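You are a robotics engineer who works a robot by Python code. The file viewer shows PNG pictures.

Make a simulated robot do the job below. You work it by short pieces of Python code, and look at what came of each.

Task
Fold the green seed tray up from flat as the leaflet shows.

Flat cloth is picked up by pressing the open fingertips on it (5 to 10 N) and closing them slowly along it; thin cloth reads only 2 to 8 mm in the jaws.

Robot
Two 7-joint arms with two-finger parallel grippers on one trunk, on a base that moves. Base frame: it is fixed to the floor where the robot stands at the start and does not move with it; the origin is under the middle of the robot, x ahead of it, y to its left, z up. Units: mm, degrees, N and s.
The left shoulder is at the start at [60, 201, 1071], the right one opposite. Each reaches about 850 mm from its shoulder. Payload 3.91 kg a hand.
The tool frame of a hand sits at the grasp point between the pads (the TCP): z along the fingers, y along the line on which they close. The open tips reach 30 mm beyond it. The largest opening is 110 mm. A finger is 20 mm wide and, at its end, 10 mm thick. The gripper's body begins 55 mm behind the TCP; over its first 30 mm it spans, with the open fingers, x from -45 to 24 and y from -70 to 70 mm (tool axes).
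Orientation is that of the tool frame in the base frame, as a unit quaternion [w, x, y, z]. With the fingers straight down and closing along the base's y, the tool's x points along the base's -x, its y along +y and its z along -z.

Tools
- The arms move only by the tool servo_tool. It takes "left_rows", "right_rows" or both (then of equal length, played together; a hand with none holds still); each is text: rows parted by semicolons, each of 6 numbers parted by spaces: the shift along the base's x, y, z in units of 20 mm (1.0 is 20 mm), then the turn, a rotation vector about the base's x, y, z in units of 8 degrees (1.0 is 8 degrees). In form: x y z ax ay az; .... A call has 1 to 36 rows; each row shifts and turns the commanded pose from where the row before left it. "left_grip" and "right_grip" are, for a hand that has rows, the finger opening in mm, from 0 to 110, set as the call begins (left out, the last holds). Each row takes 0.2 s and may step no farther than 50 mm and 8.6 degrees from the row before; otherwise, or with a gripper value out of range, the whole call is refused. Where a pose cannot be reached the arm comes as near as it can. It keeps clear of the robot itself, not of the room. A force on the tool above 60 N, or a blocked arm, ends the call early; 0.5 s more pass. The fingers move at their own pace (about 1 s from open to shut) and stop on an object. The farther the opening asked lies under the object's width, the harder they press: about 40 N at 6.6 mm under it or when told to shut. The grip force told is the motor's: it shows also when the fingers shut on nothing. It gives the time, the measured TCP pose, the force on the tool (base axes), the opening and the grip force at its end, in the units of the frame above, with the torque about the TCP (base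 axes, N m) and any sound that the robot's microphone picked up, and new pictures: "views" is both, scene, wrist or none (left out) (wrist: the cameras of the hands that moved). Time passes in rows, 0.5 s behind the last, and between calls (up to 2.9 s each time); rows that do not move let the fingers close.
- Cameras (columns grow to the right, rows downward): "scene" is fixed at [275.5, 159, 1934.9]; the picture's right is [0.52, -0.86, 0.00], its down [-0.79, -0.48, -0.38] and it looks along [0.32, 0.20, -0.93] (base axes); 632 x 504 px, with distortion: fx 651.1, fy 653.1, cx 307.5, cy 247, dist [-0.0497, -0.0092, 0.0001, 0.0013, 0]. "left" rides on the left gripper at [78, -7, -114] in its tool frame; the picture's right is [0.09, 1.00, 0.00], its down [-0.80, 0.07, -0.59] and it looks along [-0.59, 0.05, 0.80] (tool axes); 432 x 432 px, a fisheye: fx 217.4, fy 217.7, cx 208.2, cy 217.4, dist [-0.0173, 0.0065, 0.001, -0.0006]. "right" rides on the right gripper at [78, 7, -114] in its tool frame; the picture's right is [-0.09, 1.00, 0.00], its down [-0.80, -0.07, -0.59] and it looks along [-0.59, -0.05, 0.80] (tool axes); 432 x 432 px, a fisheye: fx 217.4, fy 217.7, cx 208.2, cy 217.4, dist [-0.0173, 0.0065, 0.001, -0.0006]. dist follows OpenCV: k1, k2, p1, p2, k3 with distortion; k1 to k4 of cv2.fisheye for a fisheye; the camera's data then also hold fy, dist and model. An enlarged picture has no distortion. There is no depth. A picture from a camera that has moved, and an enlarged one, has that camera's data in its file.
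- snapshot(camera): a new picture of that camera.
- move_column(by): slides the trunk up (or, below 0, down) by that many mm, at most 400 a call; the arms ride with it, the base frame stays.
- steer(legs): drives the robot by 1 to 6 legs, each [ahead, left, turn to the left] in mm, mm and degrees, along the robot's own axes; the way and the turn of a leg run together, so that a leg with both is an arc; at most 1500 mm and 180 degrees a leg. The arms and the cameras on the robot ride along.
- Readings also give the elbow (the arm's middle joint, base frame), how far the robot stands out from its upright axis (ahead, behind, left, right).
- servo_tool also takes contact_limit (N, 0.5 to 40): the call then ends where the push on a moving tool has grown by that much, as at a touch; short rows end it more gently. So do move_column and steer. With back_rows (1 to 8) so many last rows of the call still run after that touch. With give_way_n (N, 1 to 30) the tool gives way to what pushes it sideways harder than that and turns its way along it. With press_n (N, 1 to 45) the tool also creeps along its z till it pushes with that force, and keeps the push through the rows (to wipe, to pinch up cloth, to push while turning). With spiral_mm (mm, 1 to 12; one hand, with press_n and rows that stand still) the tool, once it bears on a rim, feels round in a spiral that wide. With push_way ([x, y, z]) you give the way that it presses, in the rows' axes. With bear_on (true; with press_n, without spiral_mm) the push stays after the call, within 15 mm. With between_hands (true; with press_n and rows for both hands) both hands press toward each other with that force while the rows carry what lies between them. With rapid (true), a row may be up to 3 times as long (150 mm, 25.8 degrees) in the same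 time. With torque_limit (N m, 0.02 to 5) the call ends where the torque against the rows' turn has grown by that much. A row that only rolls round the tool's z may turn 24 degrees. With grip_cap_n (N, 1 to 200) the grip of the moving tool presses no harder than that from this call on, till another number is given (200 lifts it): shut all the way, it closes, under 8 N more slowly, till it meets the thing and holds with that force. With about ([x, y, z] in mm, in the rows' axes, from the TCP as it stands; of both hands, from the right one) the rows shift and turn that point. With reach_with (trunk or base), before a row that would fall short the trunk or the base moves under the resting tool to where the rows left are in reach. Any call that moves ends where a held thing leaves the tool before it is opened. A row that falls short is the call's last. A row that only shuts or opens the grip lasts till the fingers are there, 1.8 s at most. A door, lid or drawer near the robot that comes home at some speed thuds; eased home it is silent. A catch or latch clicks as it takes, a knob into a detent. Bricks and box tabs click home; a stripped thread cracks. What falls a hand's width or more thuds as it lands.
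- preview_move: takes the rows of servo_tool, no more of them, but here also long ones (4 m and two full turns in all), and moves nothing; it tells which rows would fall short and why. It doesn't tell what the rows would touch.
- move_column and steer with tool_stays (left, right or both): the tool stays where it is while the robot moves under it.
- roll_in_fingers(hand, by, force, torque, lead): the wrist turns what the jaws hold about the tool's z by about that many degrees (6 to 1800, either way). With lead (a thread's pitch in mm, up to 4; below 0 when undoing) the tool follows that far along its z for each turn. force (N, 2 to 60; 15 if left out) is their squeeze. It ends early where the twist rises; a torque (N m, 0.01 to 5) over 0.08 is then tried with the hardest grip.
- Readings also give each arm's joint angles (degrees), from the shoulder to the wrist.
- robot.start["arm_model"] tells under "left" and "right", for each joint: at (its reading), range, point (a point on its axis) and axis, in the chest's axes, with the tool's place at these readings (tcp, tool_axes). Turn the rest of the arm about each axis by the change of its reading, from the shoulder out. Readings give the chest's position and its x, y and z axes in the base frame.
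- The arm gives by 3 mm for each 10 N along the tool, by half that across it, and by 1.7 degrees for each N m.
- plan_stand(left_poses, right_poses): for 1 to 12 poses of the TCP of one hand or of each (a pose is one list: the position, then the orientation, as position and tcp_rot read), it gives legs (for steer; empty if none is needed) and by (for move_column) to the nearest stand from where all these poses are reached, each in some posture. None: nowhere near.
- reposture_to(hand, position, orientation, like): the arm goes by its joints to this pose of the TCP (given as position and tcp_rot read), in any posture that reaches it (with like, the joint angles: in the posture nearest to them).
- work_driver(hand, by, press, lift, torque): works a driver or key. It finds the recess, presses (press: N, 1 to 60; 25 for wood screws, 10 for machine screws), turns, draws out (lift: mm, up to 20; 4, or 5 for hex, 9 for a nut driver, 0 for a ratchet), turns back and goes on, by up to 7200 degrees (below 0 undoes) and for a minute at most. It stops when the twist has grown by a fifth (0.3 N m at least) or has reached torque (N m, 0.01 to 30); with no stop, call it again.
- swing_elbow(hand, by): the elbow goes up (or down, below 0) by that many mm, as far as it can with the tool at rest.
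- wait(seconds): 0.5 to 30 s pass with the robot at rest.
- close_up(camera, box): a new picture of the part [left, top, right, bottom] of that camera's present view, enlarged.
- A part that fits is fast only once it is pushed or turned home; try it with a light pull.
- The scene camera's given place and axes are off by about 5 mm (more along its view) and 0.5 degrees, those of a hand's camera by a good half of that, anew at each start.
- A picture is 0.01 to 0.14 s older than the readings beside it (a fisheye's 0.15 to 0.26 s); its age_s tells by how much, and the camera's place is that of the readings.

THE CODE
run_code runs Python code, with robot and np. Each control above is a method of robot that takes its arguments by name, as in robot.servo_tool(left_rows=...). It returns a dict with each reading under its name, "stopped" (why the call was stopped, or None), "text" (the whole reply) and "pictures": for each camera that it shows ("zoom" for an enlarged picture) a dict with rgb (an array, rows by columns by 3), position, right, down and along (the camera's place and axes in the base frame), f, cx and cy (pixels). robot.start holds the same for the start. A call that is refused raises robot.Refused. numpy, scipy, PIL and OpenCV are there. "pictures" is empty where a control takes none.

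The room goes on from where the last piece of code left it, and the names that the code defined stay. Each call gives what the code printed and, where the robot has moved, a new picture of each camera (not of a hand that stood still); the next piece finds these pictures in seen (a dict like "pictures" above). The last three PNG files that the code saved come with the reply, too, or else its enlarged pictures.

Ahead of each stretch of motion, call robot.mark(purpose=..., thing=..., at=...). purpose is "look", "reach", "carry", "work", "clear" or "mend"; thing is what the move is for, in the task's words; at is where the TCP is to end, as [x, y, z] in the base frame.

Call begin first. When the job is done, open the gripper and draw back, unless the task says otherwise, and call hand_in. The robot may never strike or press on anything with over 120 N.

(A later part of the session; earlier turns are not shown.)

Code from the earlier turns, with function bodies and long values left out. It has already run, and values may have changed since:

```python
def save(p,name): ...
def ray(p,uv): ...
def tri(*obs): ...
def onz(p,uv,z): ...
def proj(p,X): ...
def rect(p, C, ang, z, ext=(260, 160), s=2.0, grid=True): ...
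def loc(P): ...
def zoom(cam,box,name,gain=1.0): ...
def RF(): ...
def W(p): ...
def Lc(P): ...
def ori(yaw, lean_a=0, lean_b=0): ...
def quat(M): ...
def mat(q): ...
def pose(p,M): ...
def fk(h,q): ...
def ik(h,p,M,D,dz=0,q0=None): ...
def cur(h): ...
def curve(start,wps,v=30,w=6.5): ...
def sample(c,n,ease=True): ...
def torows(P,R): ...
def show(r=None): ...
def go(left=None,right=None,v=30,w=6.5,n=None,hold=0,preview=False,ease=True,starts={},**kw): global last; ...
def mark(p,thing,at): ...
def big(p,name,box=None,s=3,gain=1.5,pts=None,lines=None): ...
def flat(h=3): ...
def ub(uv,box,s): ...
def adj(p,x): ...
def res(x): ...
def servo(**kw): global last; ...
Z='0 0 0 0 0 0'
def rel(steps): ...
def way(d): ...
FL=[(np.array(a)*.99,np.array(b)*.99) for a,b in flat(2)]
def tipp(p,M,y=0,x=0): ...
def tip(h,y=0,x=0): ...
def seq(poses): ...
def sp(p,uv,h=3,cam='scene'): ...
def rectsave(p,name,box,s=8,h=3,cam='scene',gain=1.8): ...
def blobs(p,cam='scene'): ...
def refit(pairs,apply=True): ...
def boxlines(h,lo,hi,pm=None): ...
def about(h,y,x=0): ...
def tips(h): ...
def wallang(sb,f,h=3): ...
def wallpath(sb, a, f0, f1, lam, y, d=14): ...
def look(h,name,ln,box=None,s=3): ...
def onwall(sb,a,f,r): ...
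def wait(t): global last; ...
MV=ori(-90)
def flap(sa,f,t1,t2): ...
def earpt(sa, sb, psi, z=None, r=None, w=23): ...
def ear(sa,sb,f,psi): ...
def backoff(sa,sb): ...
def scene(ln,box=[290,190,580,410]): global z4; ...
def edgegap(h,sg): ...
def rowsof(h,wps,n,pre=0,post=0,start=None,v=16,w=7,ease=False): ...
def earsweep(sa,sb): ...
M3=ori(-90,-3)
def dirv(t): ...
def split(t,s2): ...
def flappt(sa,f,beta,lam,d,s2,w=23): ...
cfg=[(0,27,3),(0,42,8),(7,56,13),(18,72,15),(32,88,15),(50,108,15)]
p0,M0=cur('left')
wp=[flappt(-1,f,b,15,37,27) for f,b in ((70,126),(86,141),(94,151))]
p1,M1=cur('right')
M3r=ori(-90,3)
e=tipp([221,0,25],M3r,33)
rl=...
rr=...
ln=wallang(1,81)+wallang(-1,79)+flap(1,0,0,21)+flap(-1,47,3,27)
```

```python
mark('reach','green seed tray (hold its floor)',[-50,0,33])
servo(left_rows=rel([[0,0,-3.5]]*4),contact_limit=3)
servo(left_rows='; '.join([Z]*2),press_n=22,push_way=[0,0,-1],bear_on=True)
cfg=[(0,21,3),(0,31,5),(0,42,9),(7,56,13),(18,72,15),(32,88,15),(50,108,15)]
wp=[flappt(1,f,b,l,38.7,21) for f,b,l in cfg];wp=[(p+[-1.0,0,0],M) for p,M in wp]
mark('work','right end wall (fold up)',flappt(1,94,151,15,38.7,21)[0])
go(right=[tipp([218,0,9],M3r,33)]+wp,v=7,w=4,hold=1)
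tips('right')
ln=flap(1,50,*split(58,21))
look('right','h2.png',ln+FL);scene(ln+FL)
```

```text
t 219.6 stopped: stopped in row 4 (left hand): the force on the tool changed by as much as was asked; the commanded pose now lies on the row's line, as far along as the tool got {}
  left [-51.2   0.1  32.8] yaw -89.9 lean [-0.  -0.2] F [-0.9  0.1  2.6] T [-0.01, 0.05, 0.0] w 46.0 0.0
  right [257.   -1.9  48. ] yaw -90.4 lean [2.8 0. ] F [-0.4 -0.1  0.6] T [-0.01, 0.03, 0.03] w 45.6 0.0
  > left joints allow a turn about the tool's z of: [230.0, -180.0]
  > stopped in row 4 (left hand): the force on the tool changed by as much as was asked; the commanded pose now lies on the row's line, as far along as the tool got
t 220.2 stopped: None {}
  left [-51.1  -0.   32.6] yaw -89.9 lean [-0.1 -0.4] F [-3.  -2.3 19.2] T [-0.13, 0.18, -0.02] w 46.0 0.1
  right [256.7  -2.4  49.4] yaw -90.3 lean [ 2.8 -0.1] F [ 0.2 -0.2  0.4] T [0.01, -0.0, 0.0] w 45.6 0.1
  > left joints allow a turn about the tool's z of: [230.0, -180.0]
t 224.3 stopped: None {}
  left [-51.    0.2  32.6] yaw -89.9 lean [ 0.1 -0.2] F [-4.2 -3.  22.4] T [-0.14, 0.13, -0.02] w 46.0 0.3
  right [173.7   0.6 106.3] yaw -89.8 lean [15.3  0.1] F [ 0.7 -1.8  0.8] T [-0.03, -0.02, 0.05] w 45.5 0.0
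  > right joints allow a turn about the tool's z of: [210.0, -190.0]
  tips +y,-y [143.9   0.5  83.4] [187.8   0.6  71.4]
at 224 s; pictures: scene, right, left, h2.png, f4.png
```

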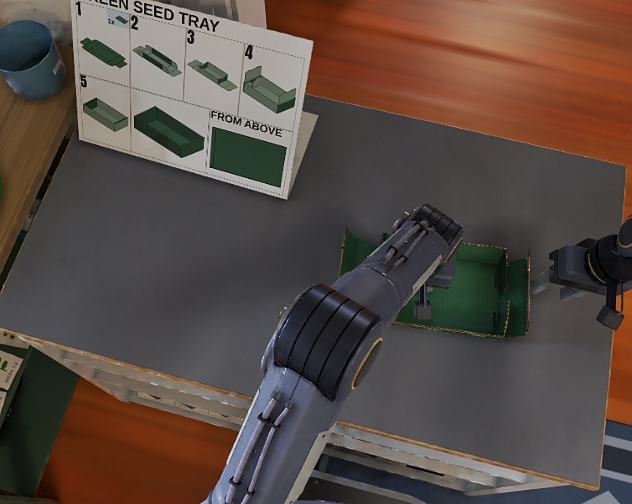

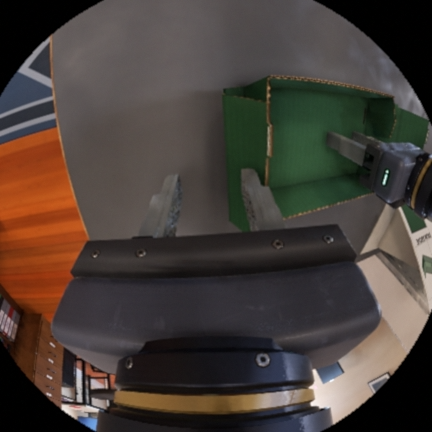

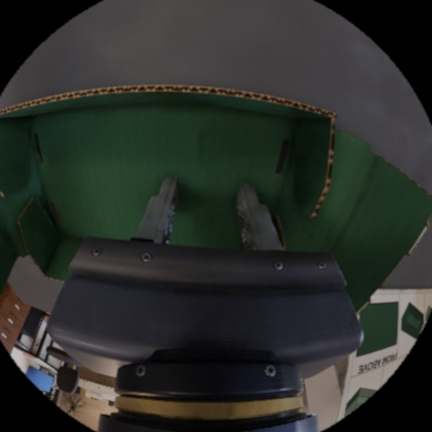

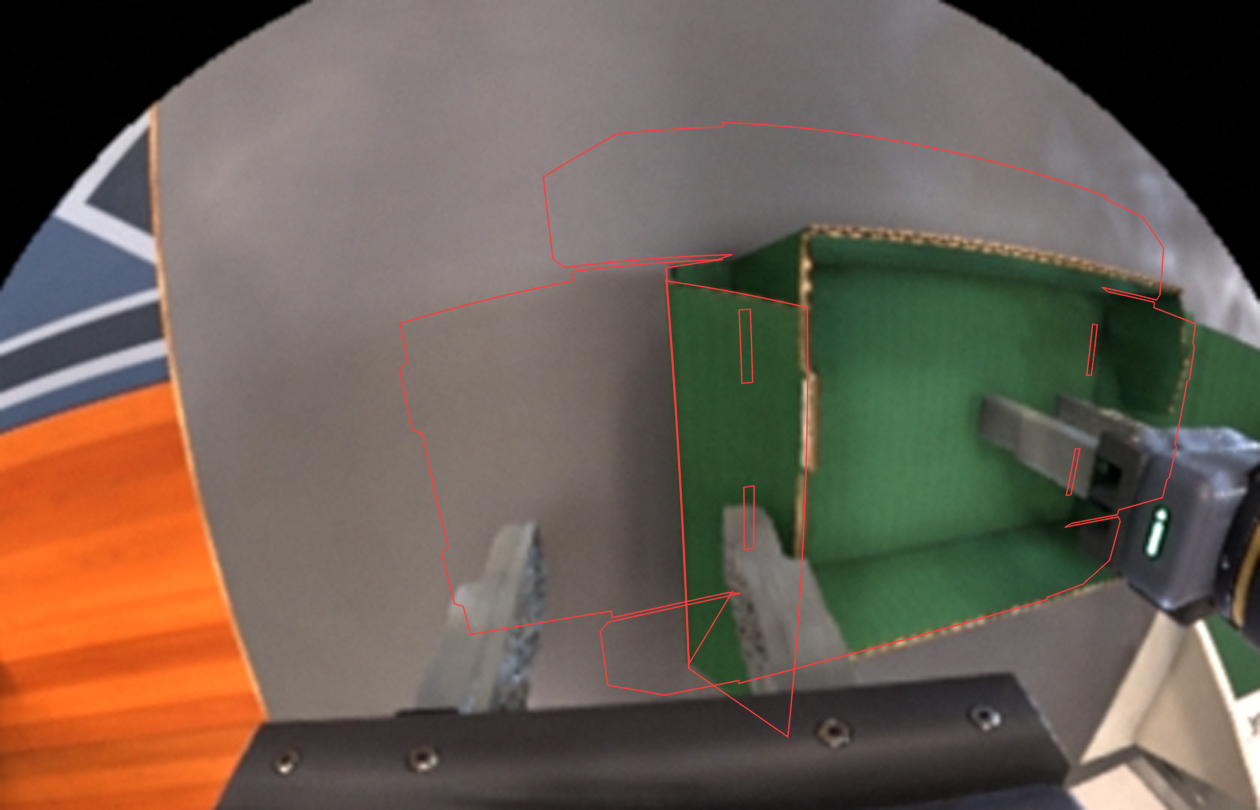

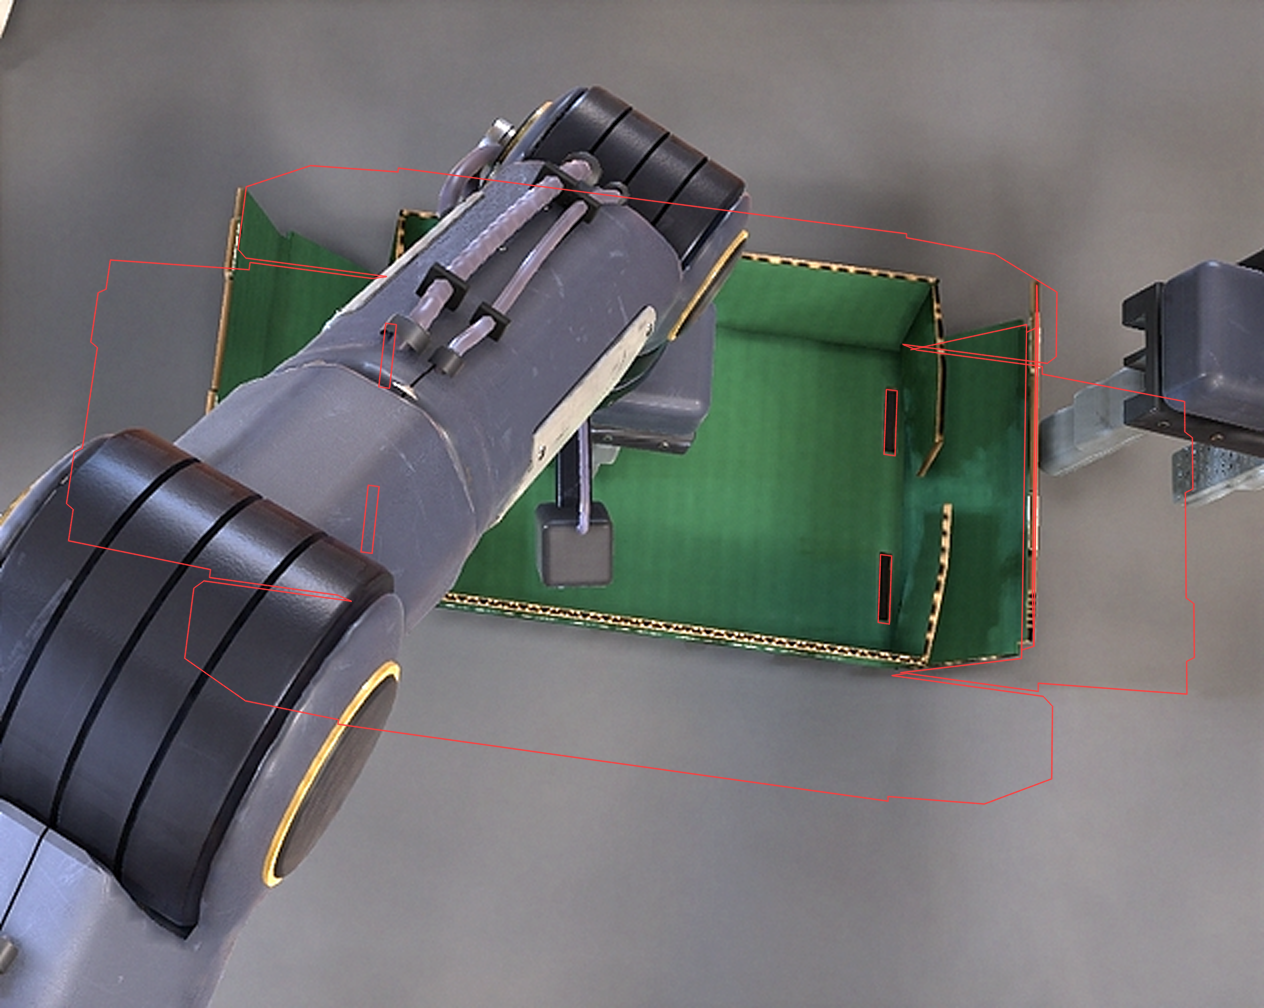

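```python
wp=[flappt(1,f,b,l,38.7,21) for f,b,l in ((70,126,15),(86,141,15),(92,152,15),(93,164,15),(92,180,15),(92,197,12))]
mark('work','right inner wall (fold over the ears)',wp[-1][0])
go(right=wp,v=8,hold=2)
tips('right')
ln=flap(1,90,*split(105,21))
look('right','h2.png',ln+FL);look('left','h1.png',ln+FL,[0,60,200,300],4);scene(ln+FL,[430,220,560,350])
```

```text
t 227.4 stopped: None {}
  left [-51.    0.2  32.6] yaw -89.9 lean [-0.  -0.2] F [-3.2 -2.1 20.6] T [-0.1, 0.22, -0.03] w 46.0 0.1
  right [102.3   0.4  78.3] yaw -90.1 lean [12.  -0.3] F [ 1.5 -0.8  4.6] T [-0.03, 0.13, 0.01] w 45.9 0.0
  > right joints allow a turn about the tool's z of: [210.0, -210.0]
  tips +y,-y [73.6  0.5 53.8] [118.5   0.5  44.2]
at 227 s; pictures: scene, right, h2.png, h1.png, f4.png
```

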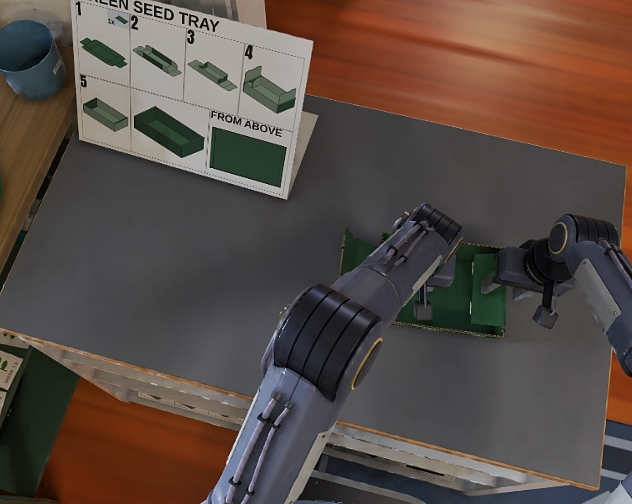

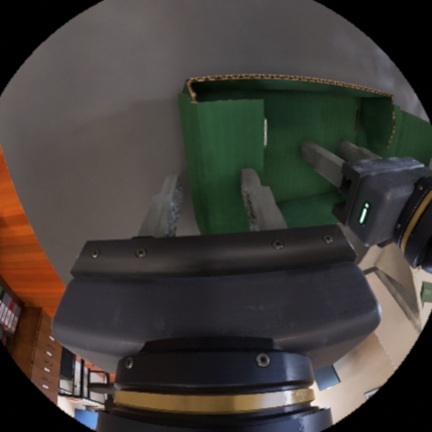

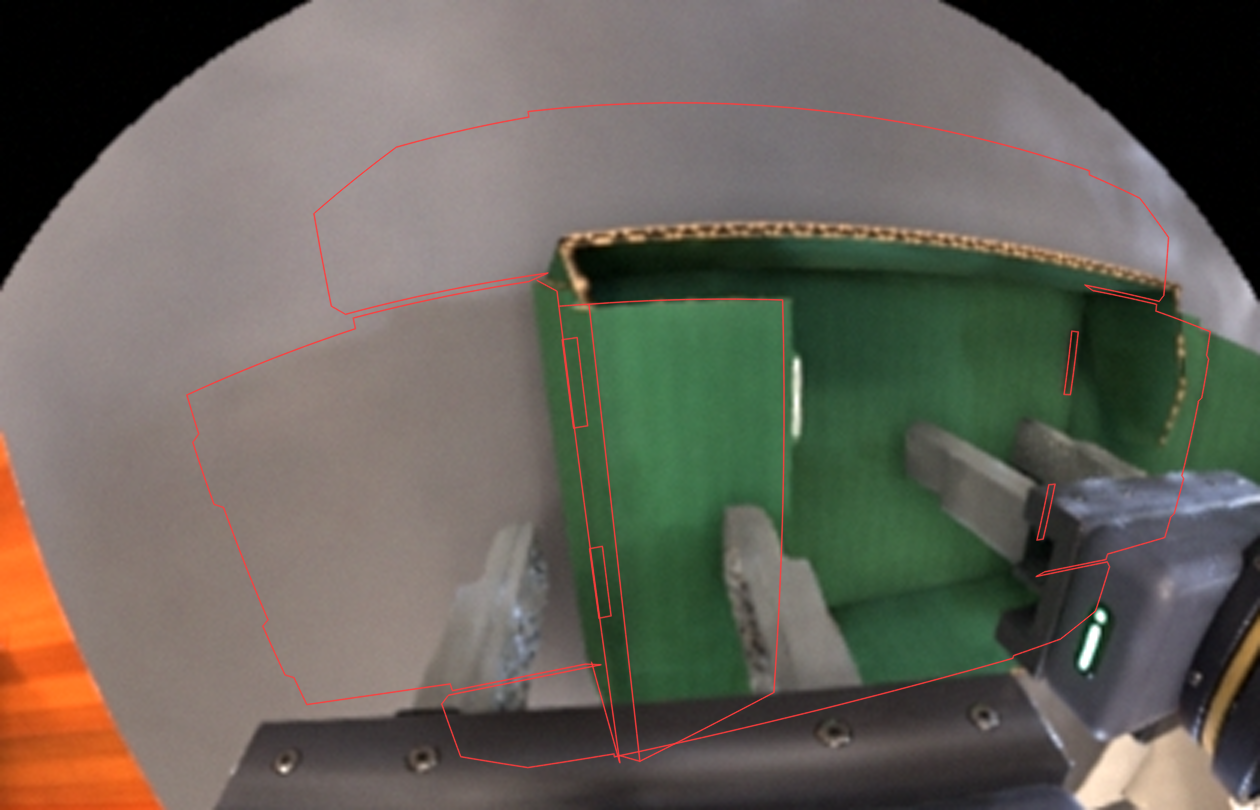

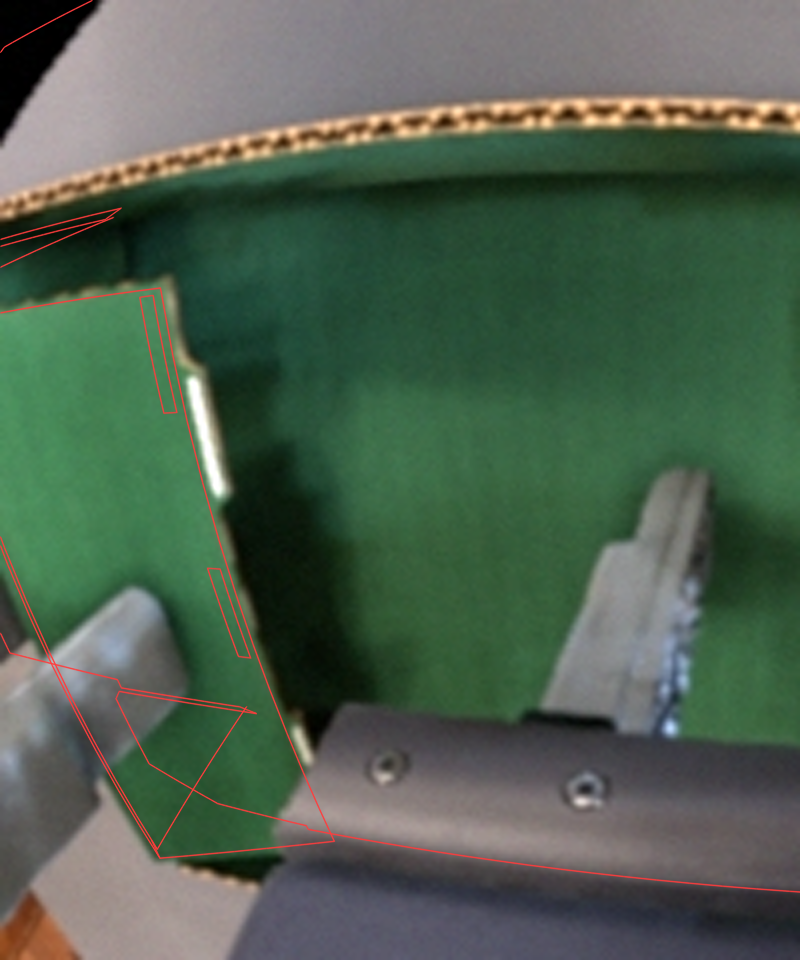

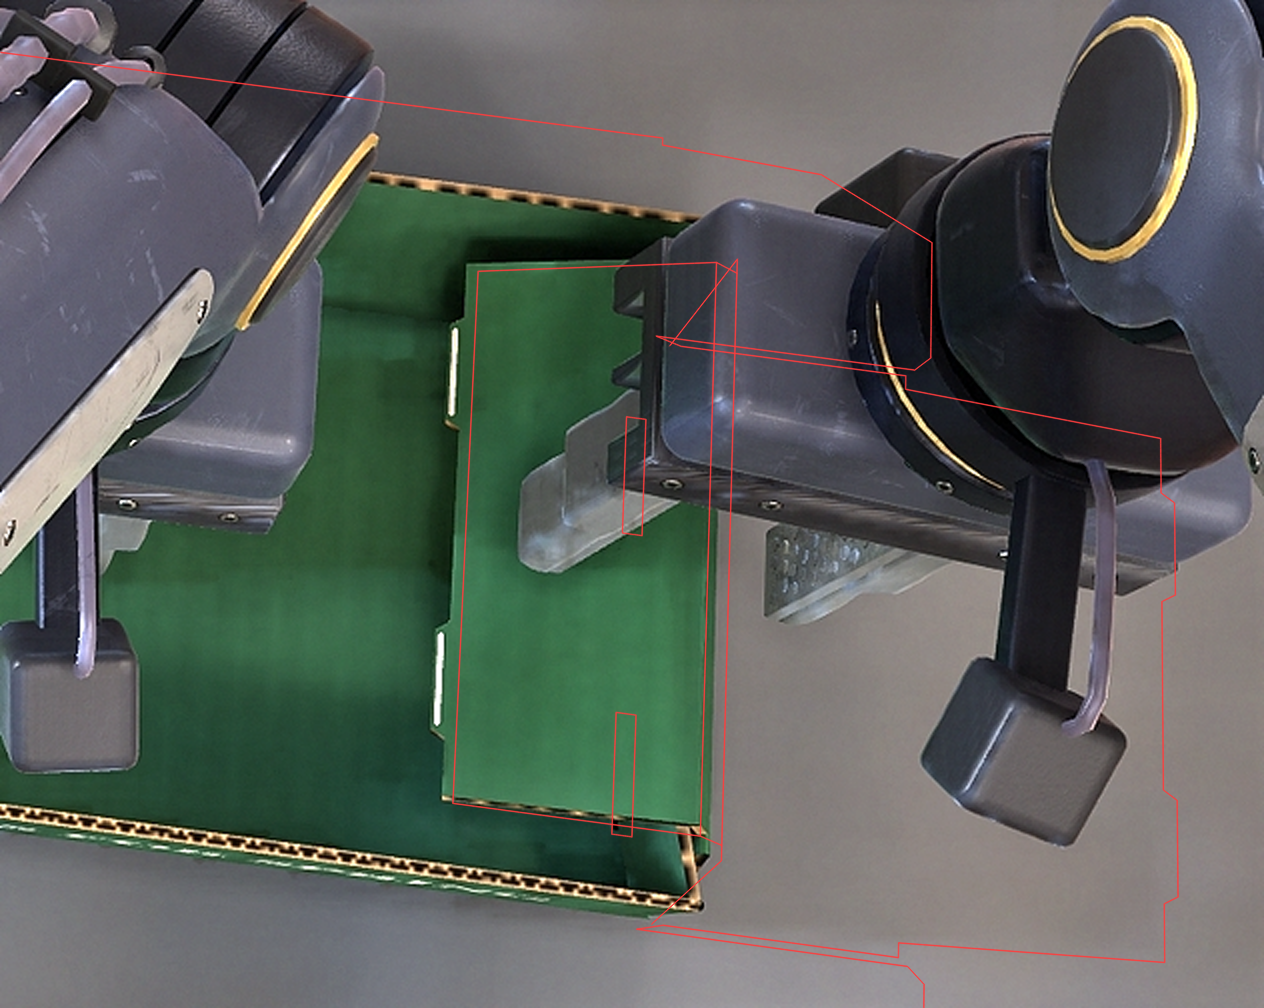

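```python
wp=[flappt(1,f,b,l,38.7,21) for f,b,l in ((91,211,7),(90,227,2))]
go(right=wp,v=5,w=3,hold=2,ease=False)
tips('right')
ln=flap(1,90,*split(137,21))+wallang(-1,85)
look('right','h2.png',ln+FL);look('left','h1.png',ln+FL,[0,60,200,300],4);scene(ln+FL,[430,220,560,350])
```

```text
t 228.8 stopped: None {}
  left [-51.    0.2  32.5] yaw -89.8 lean [-0.2 -0.4] F [-0.8 -1.4 22.3] T [-0.13, 0.23, 0.02] w 46.0 0.1
  right [100.2   0.3  80.8] yaw -89.8 lean [ 3.6 -0.2] F [-0.6 -6.7 33.5] T [-0.2, 0.84, 0.05] w 46.1 1.0
  > right joints allow a turn about the tool's z of: [200.0, -210.0]
  tips +y,-y [75.4  0.3 52.3] [121.4   0.5  49.5]
at 229 s; pictures: scene, right, h2.png, h1.png, f4.png
```

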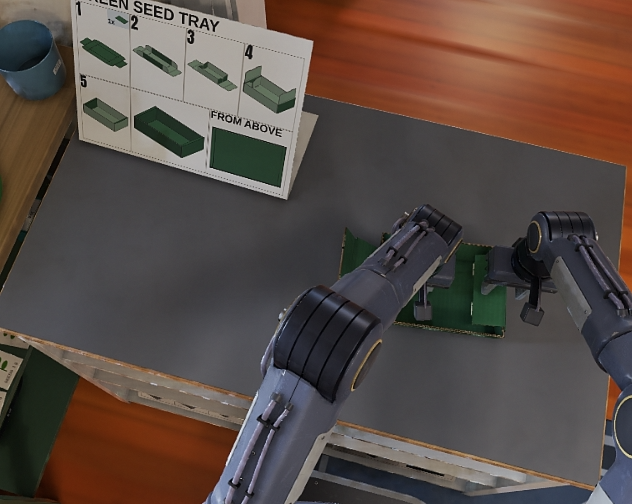

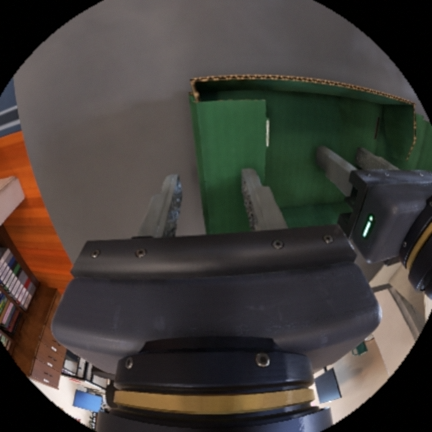

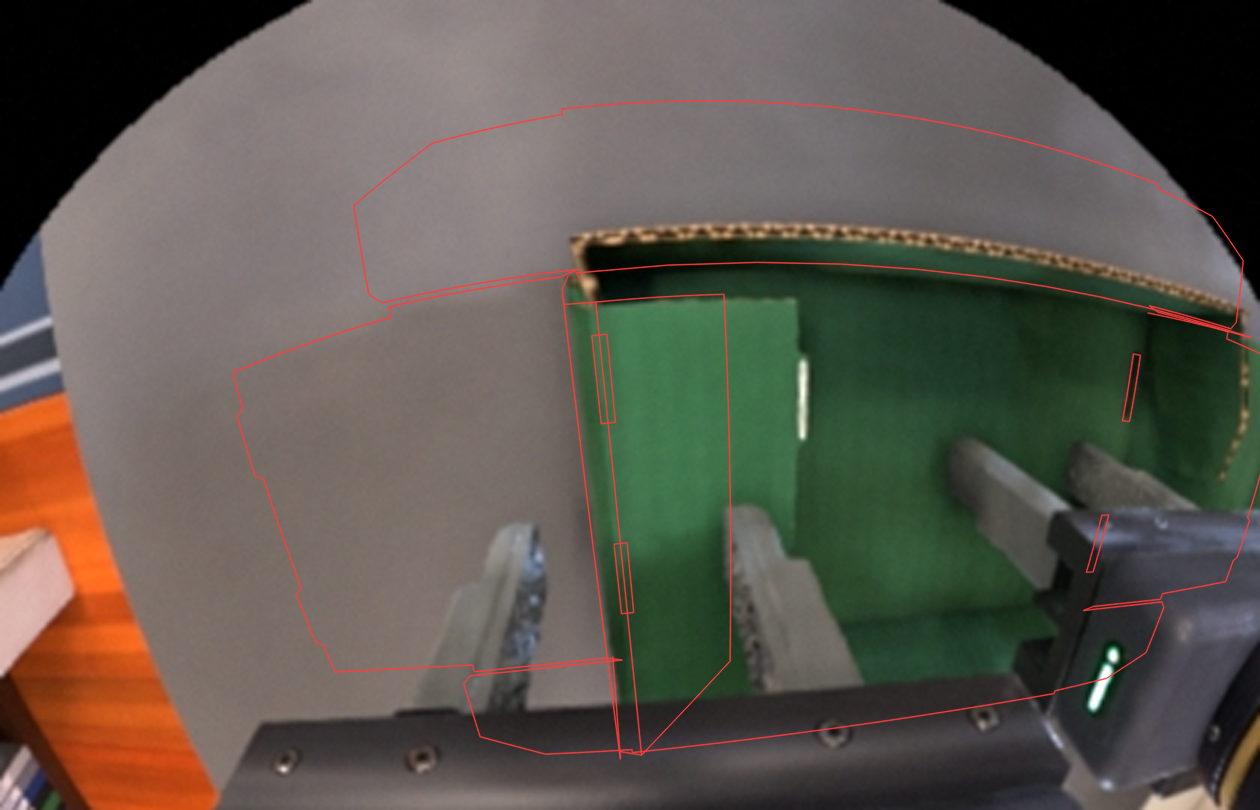

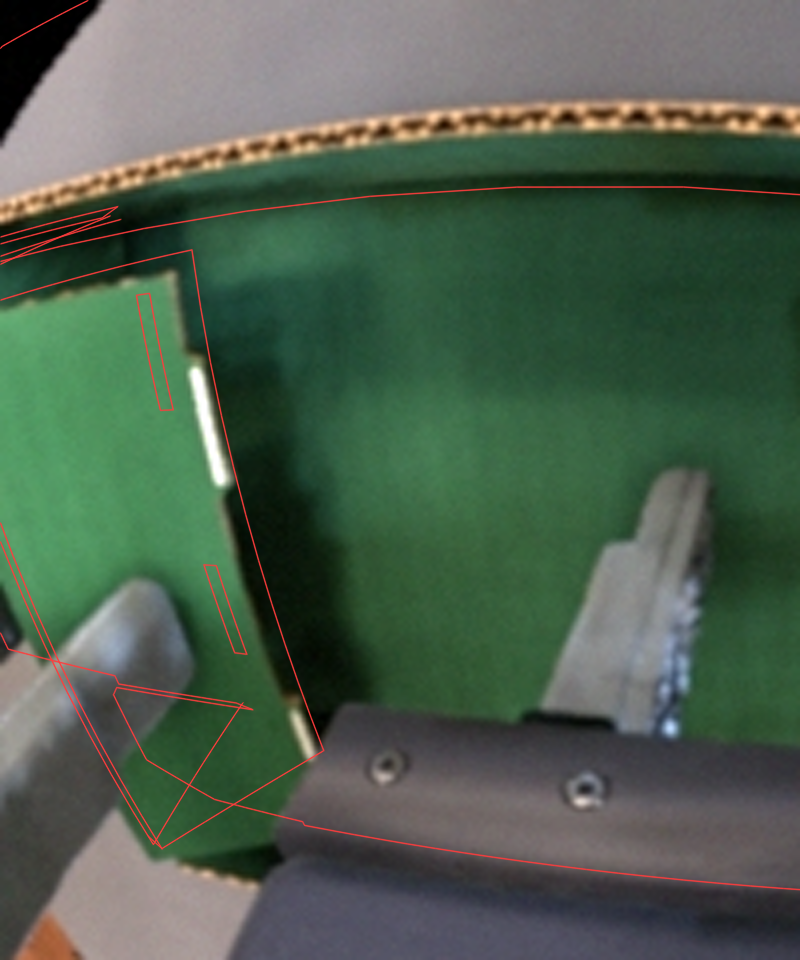

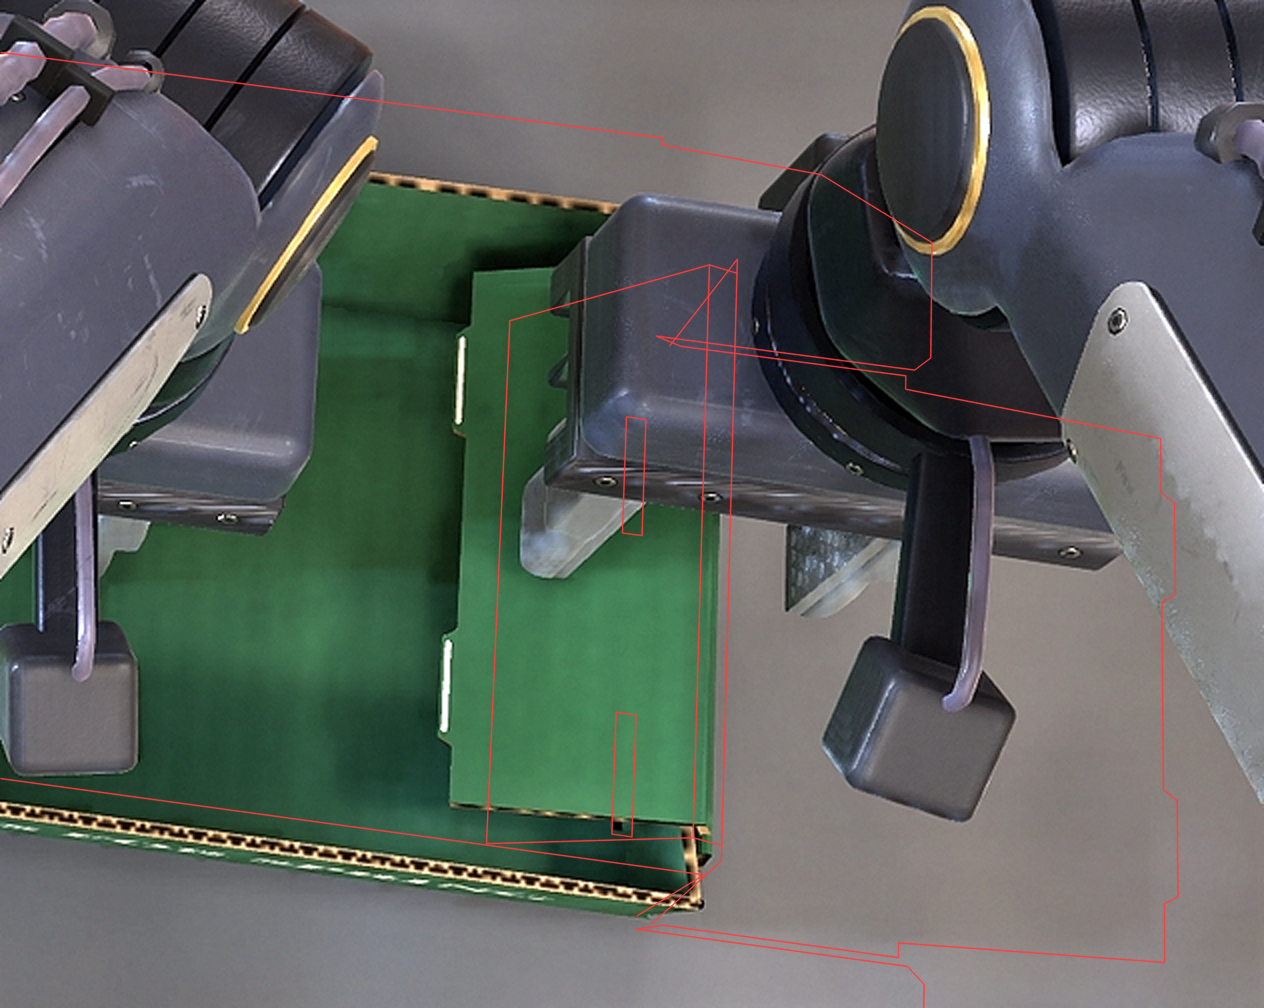

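```python
mark('mend','right inner wall',[107,0,84])
servo(right_rows=rel([[-1,0,7,0,2,0],[0,0,6,0,3,0],[3,0,0,0,2,0],[2.5,0,0,0,1,0],[0,0,0]]))
tips('right')
ln=flap(1,86,*split(105,21))+wallang(-1,79)
look('right','h2.png',ln+FL);p=zoom('right',[165,60,245,140],'h1.png',2.0);scene(ln+FL,[430,220,560,350])
```

```text
t 230.3 stopped: None {}
  left [-51.    0.2  32.6] yaw -89.9 lean [-0.2 -0.3] F [-3.3 -3.3 20.7] T [-0.09, 0.2, 0.03] w 46.0 0.5
  right [108.5   0.4  79. ] yaw -90.3 lean [10.2  0.2] F [-0.8 -1.2  1.8] T [0.04, 0.09, -0.01] w 45.7 1.0
  > right joints allow a turn about the tool's z of: [210.0, -200.0]
  tips +y,-y [80.7  0.4 53.6] [125.7   0.1  45.5]
at 230 s; pictures: scene, right, h2.png, h1.png, f4.png
```

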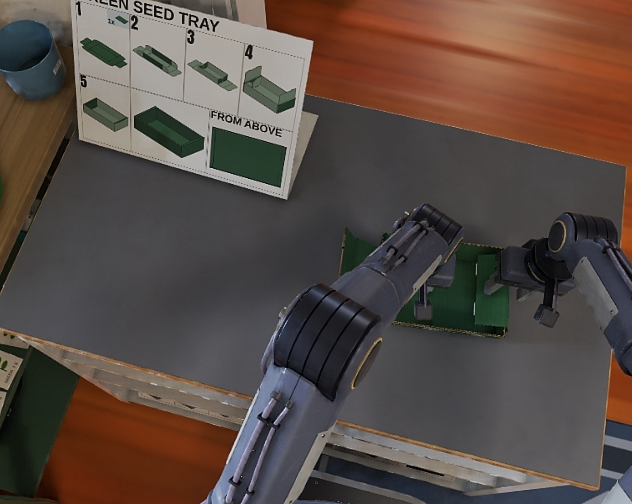

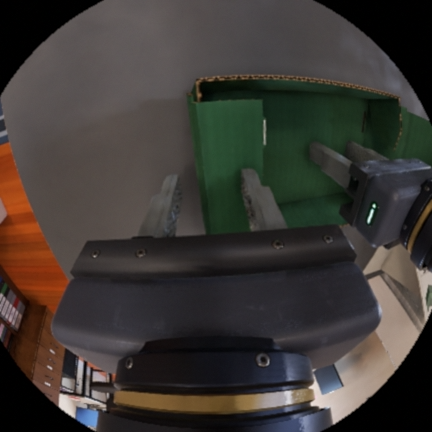

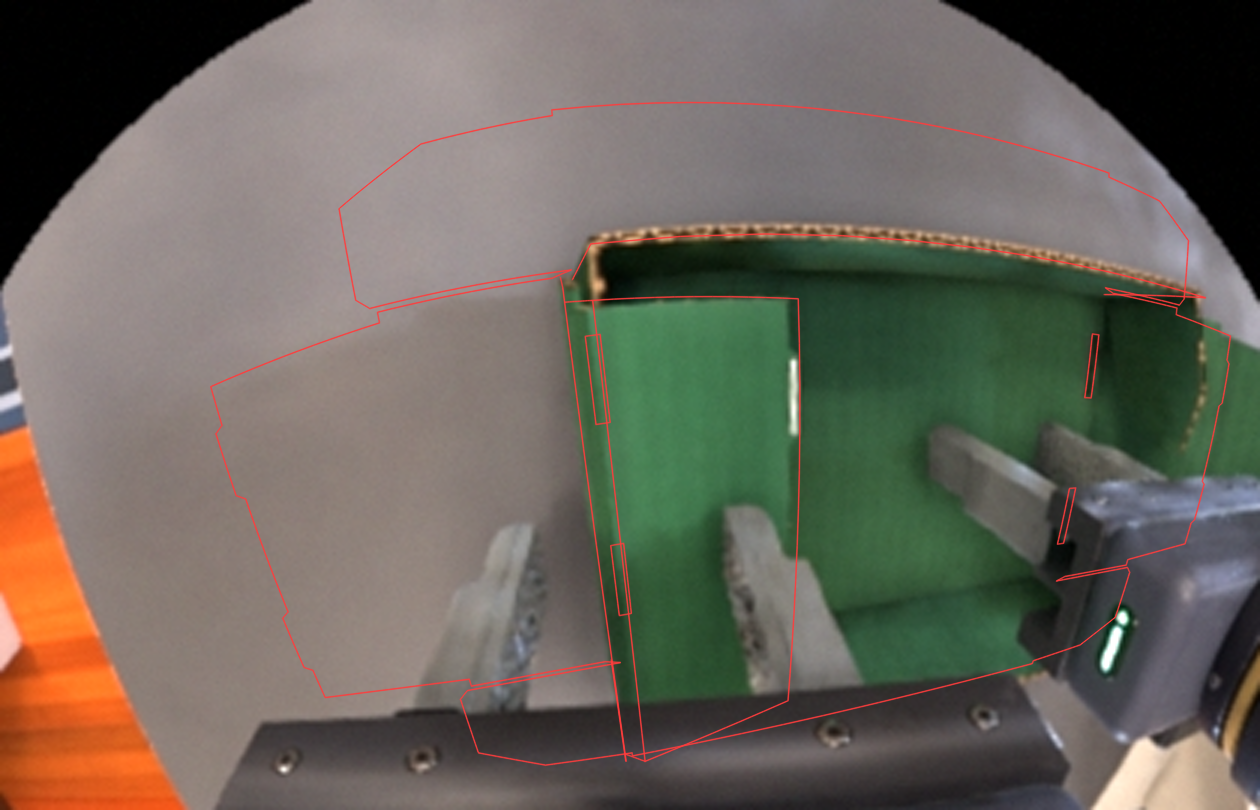

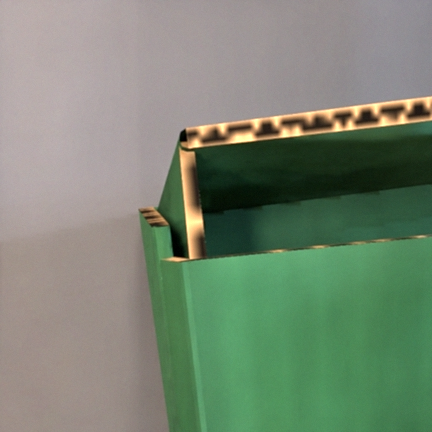

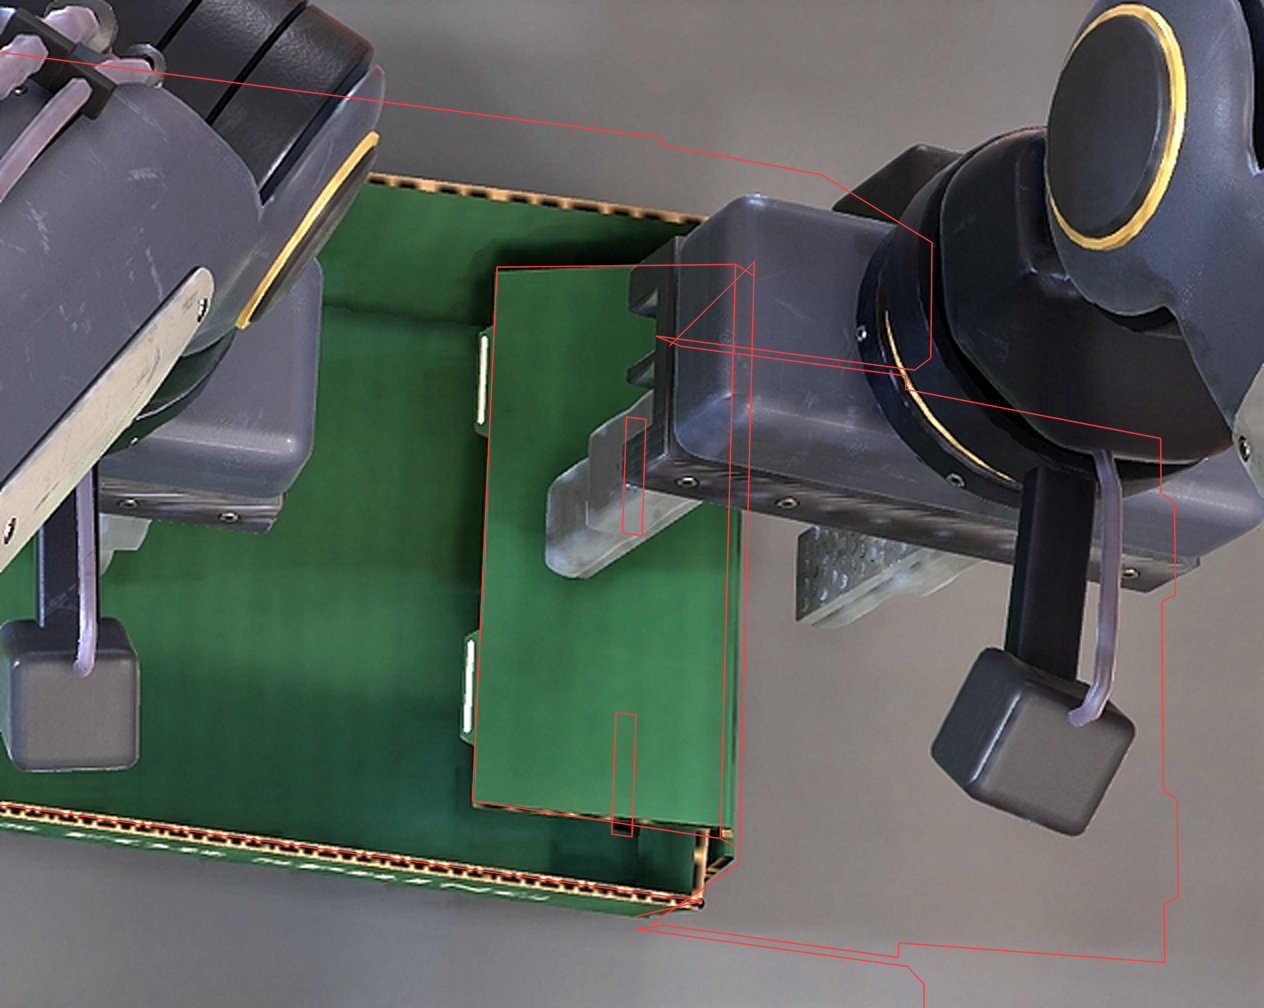

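```python
mark('work','right inner wall (fold over the ears)',[110,0,68])
servo(right_rows=rel([[1,0,-3,0,-1.5,0],[1.1,0,-3,0,-1.5,0],[1.3,0,-3,0,-1.5,0],[1.5,0,-3,0,-2,0],[1.8,0,-3,0,-2,0]]),about=about('right',23),contact_limit=9)
tips('right')
ln=flap(1,86,*split(140,21))+wallang(-1,79)
look('right','h2.png',ln+FL);p=zoom('right',[175,60,255,140],'h1.png',2.0);scene(ln+FL,[430,220,560,350])
```

```text
t 232.1 stopped: stopped in row 5 (right hand): the force on the tool changed by as much as was asked; the commanded pose now lies on the row's line, as far along as the tool got {}
  left [-51.    0.3  32.6] yaw -89.9 lean [-0.2 -0.2] F [-2.4 -3.1 21.1] T [-0.15, 0.19, 0.0] w 46.0 0.2
  right [107.5   0.1  71.6] yaw -89.9 lean [ 3.6 -0. ] F [-1.6  0.9  3.5] T [0.04, 0.14, -0.01] w 45.9 0.4
  > right joints allow a turn about the tool's z of: [200.0, -210.0]
  > stopped in row 5 (right hand): the force on the tool changed by as much as was asked; the commanded pose now lies on the row's line, as far along as the tool got
  tips +y,-y [82.7  0.1 43.1] [128.6   0.2  40.2]
at 232 s; pictures: scene, right, h2.png, h1.png, f4.png
```

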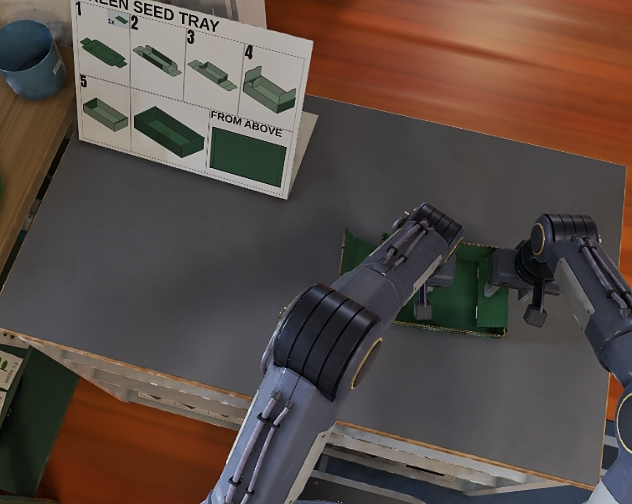

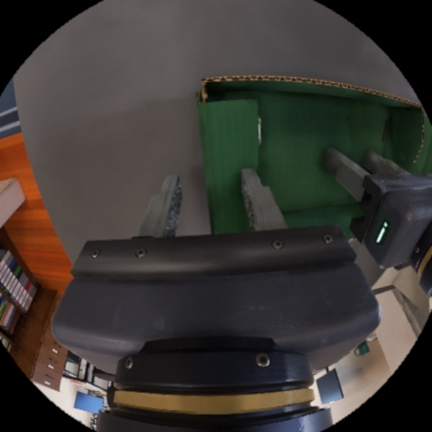

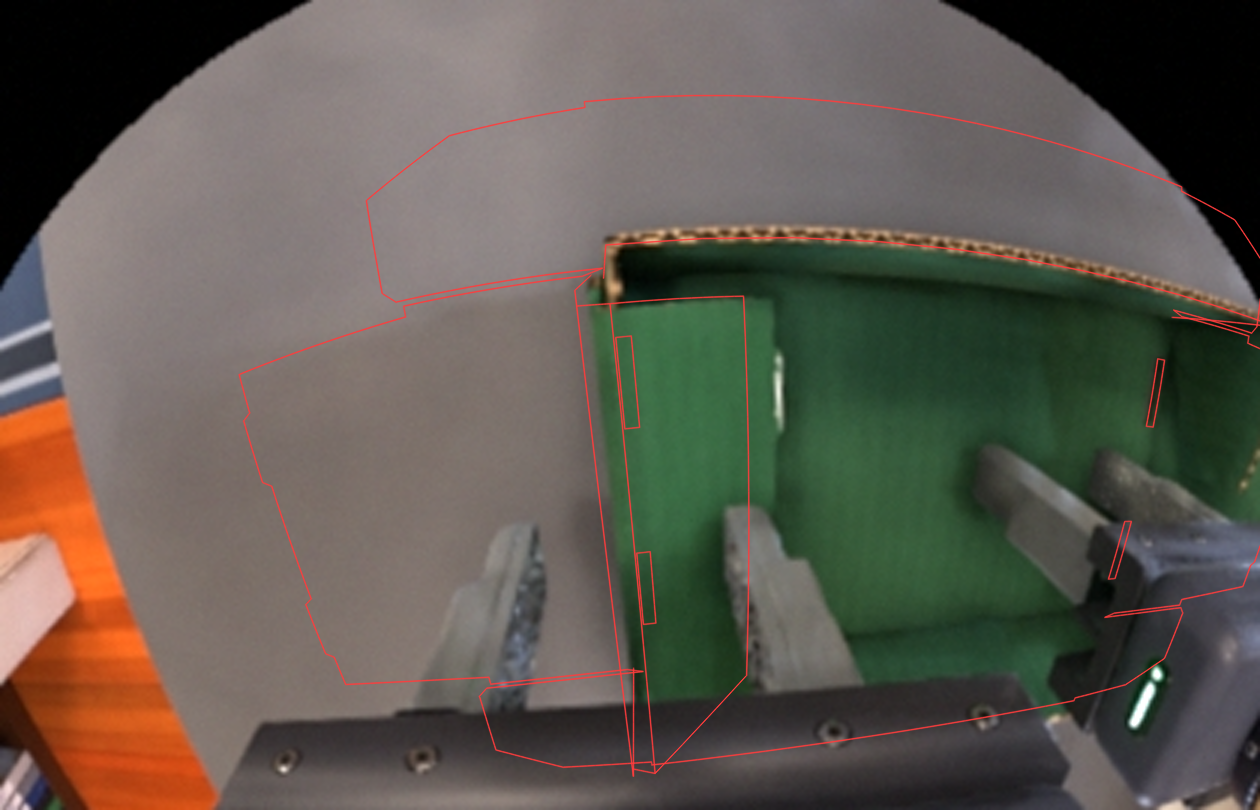

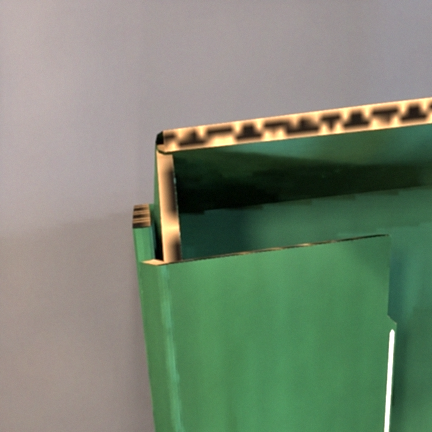

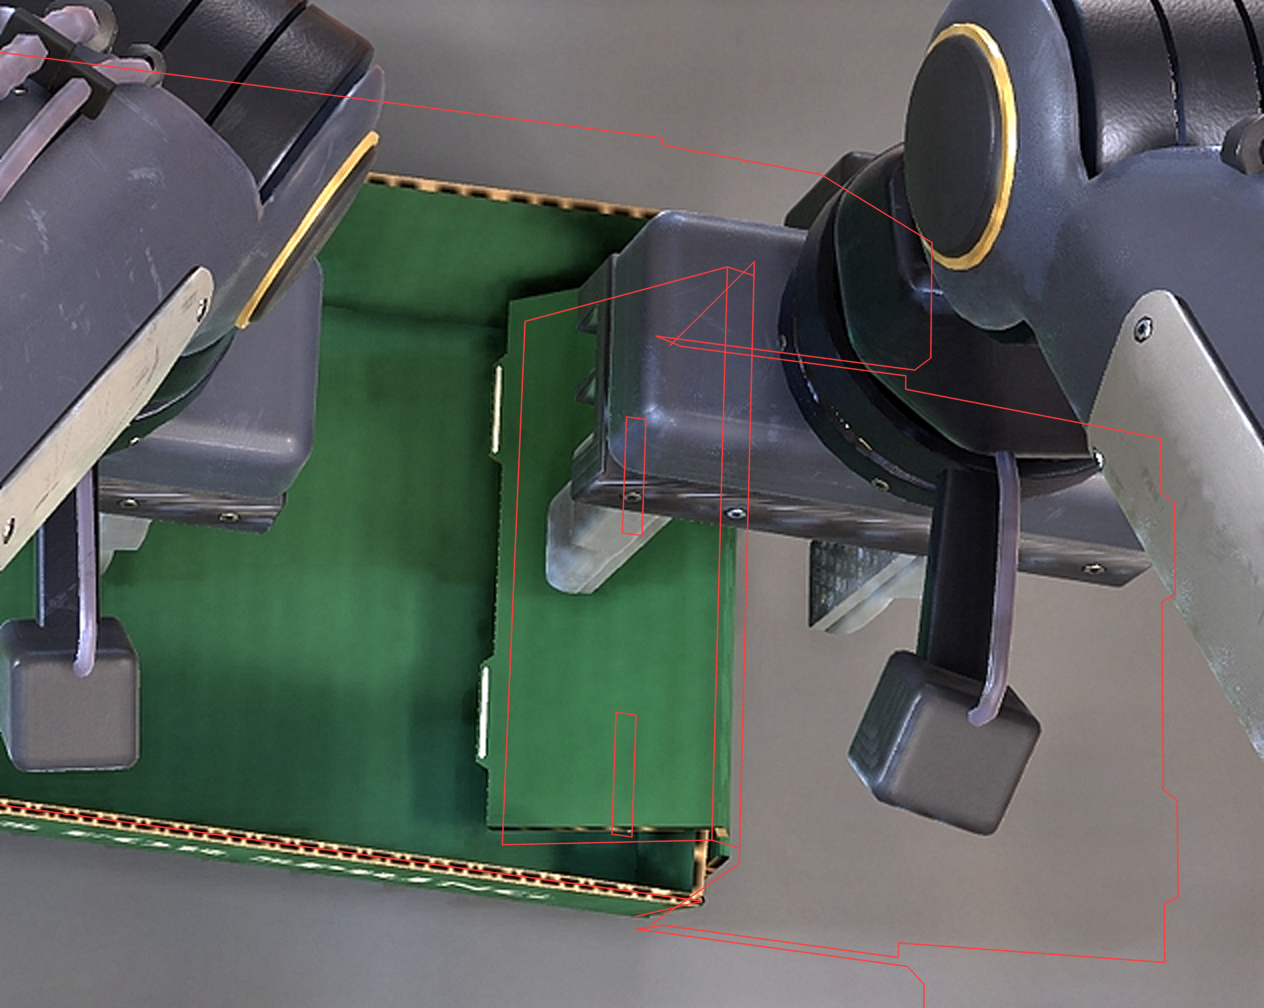

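```python
MB=ori(180);p0,M0=cur('left')
wp=[([-47,0,62],ori(-105)),([-52,0,92],ori(-125)),([-90,0,96],ori(-160)),([-107,0,93],MB)]
mark('reach','left ears (to draw the long walls upright)',wp[-1][0])
stt={'left':(p0+[0.5,0.5,-6.3],M0)}
go(left=wp,starts=stt,v=16,w=7.5,preview=True)
go(left=wp,starts=stt,v=16,w=7.5,left_grip=70,hold=1,ease=False)
tips('left');tips('right')
ln=wallang(-1,79.5)+wallang(1,81)+ear(-1,1,81,92)+ear(-1,-1,79.5,83)
look('left','h1.png',ln+FL);look('right','h2.png',ln+FL+flap(1,88,*split(127,21)));scene(ln+FL)
```

```text
14 every row is in reach
t 235.3 stopped: None {}
  left [-107.4   -0.9   90.8] yaw 180.0 lean [ 0.2 -0.1] F [-0.  -0.9 -0.5] T [0.01, -0.03, -0.02] w 70.0 0.1
  right [107.9   0.2  71.2] yaw -90.1 lean [3.4 0.1] F [-1.  -0.2  3.5] T [0.02, 0.09, -0.02] w 45.8 0.6
  > left joints allow a turn about the tool's z of: [140.0, -280.0]
  tips +y,-y [-107.5   34.2   60.9] [-107.6  -35.8   60.8]
  tips +y,-y [83.2  0.2 42.7] [129.    0.1  39.9]
at 235 s; pictures: scene, left, h1.png, h2.png, f4.png
```

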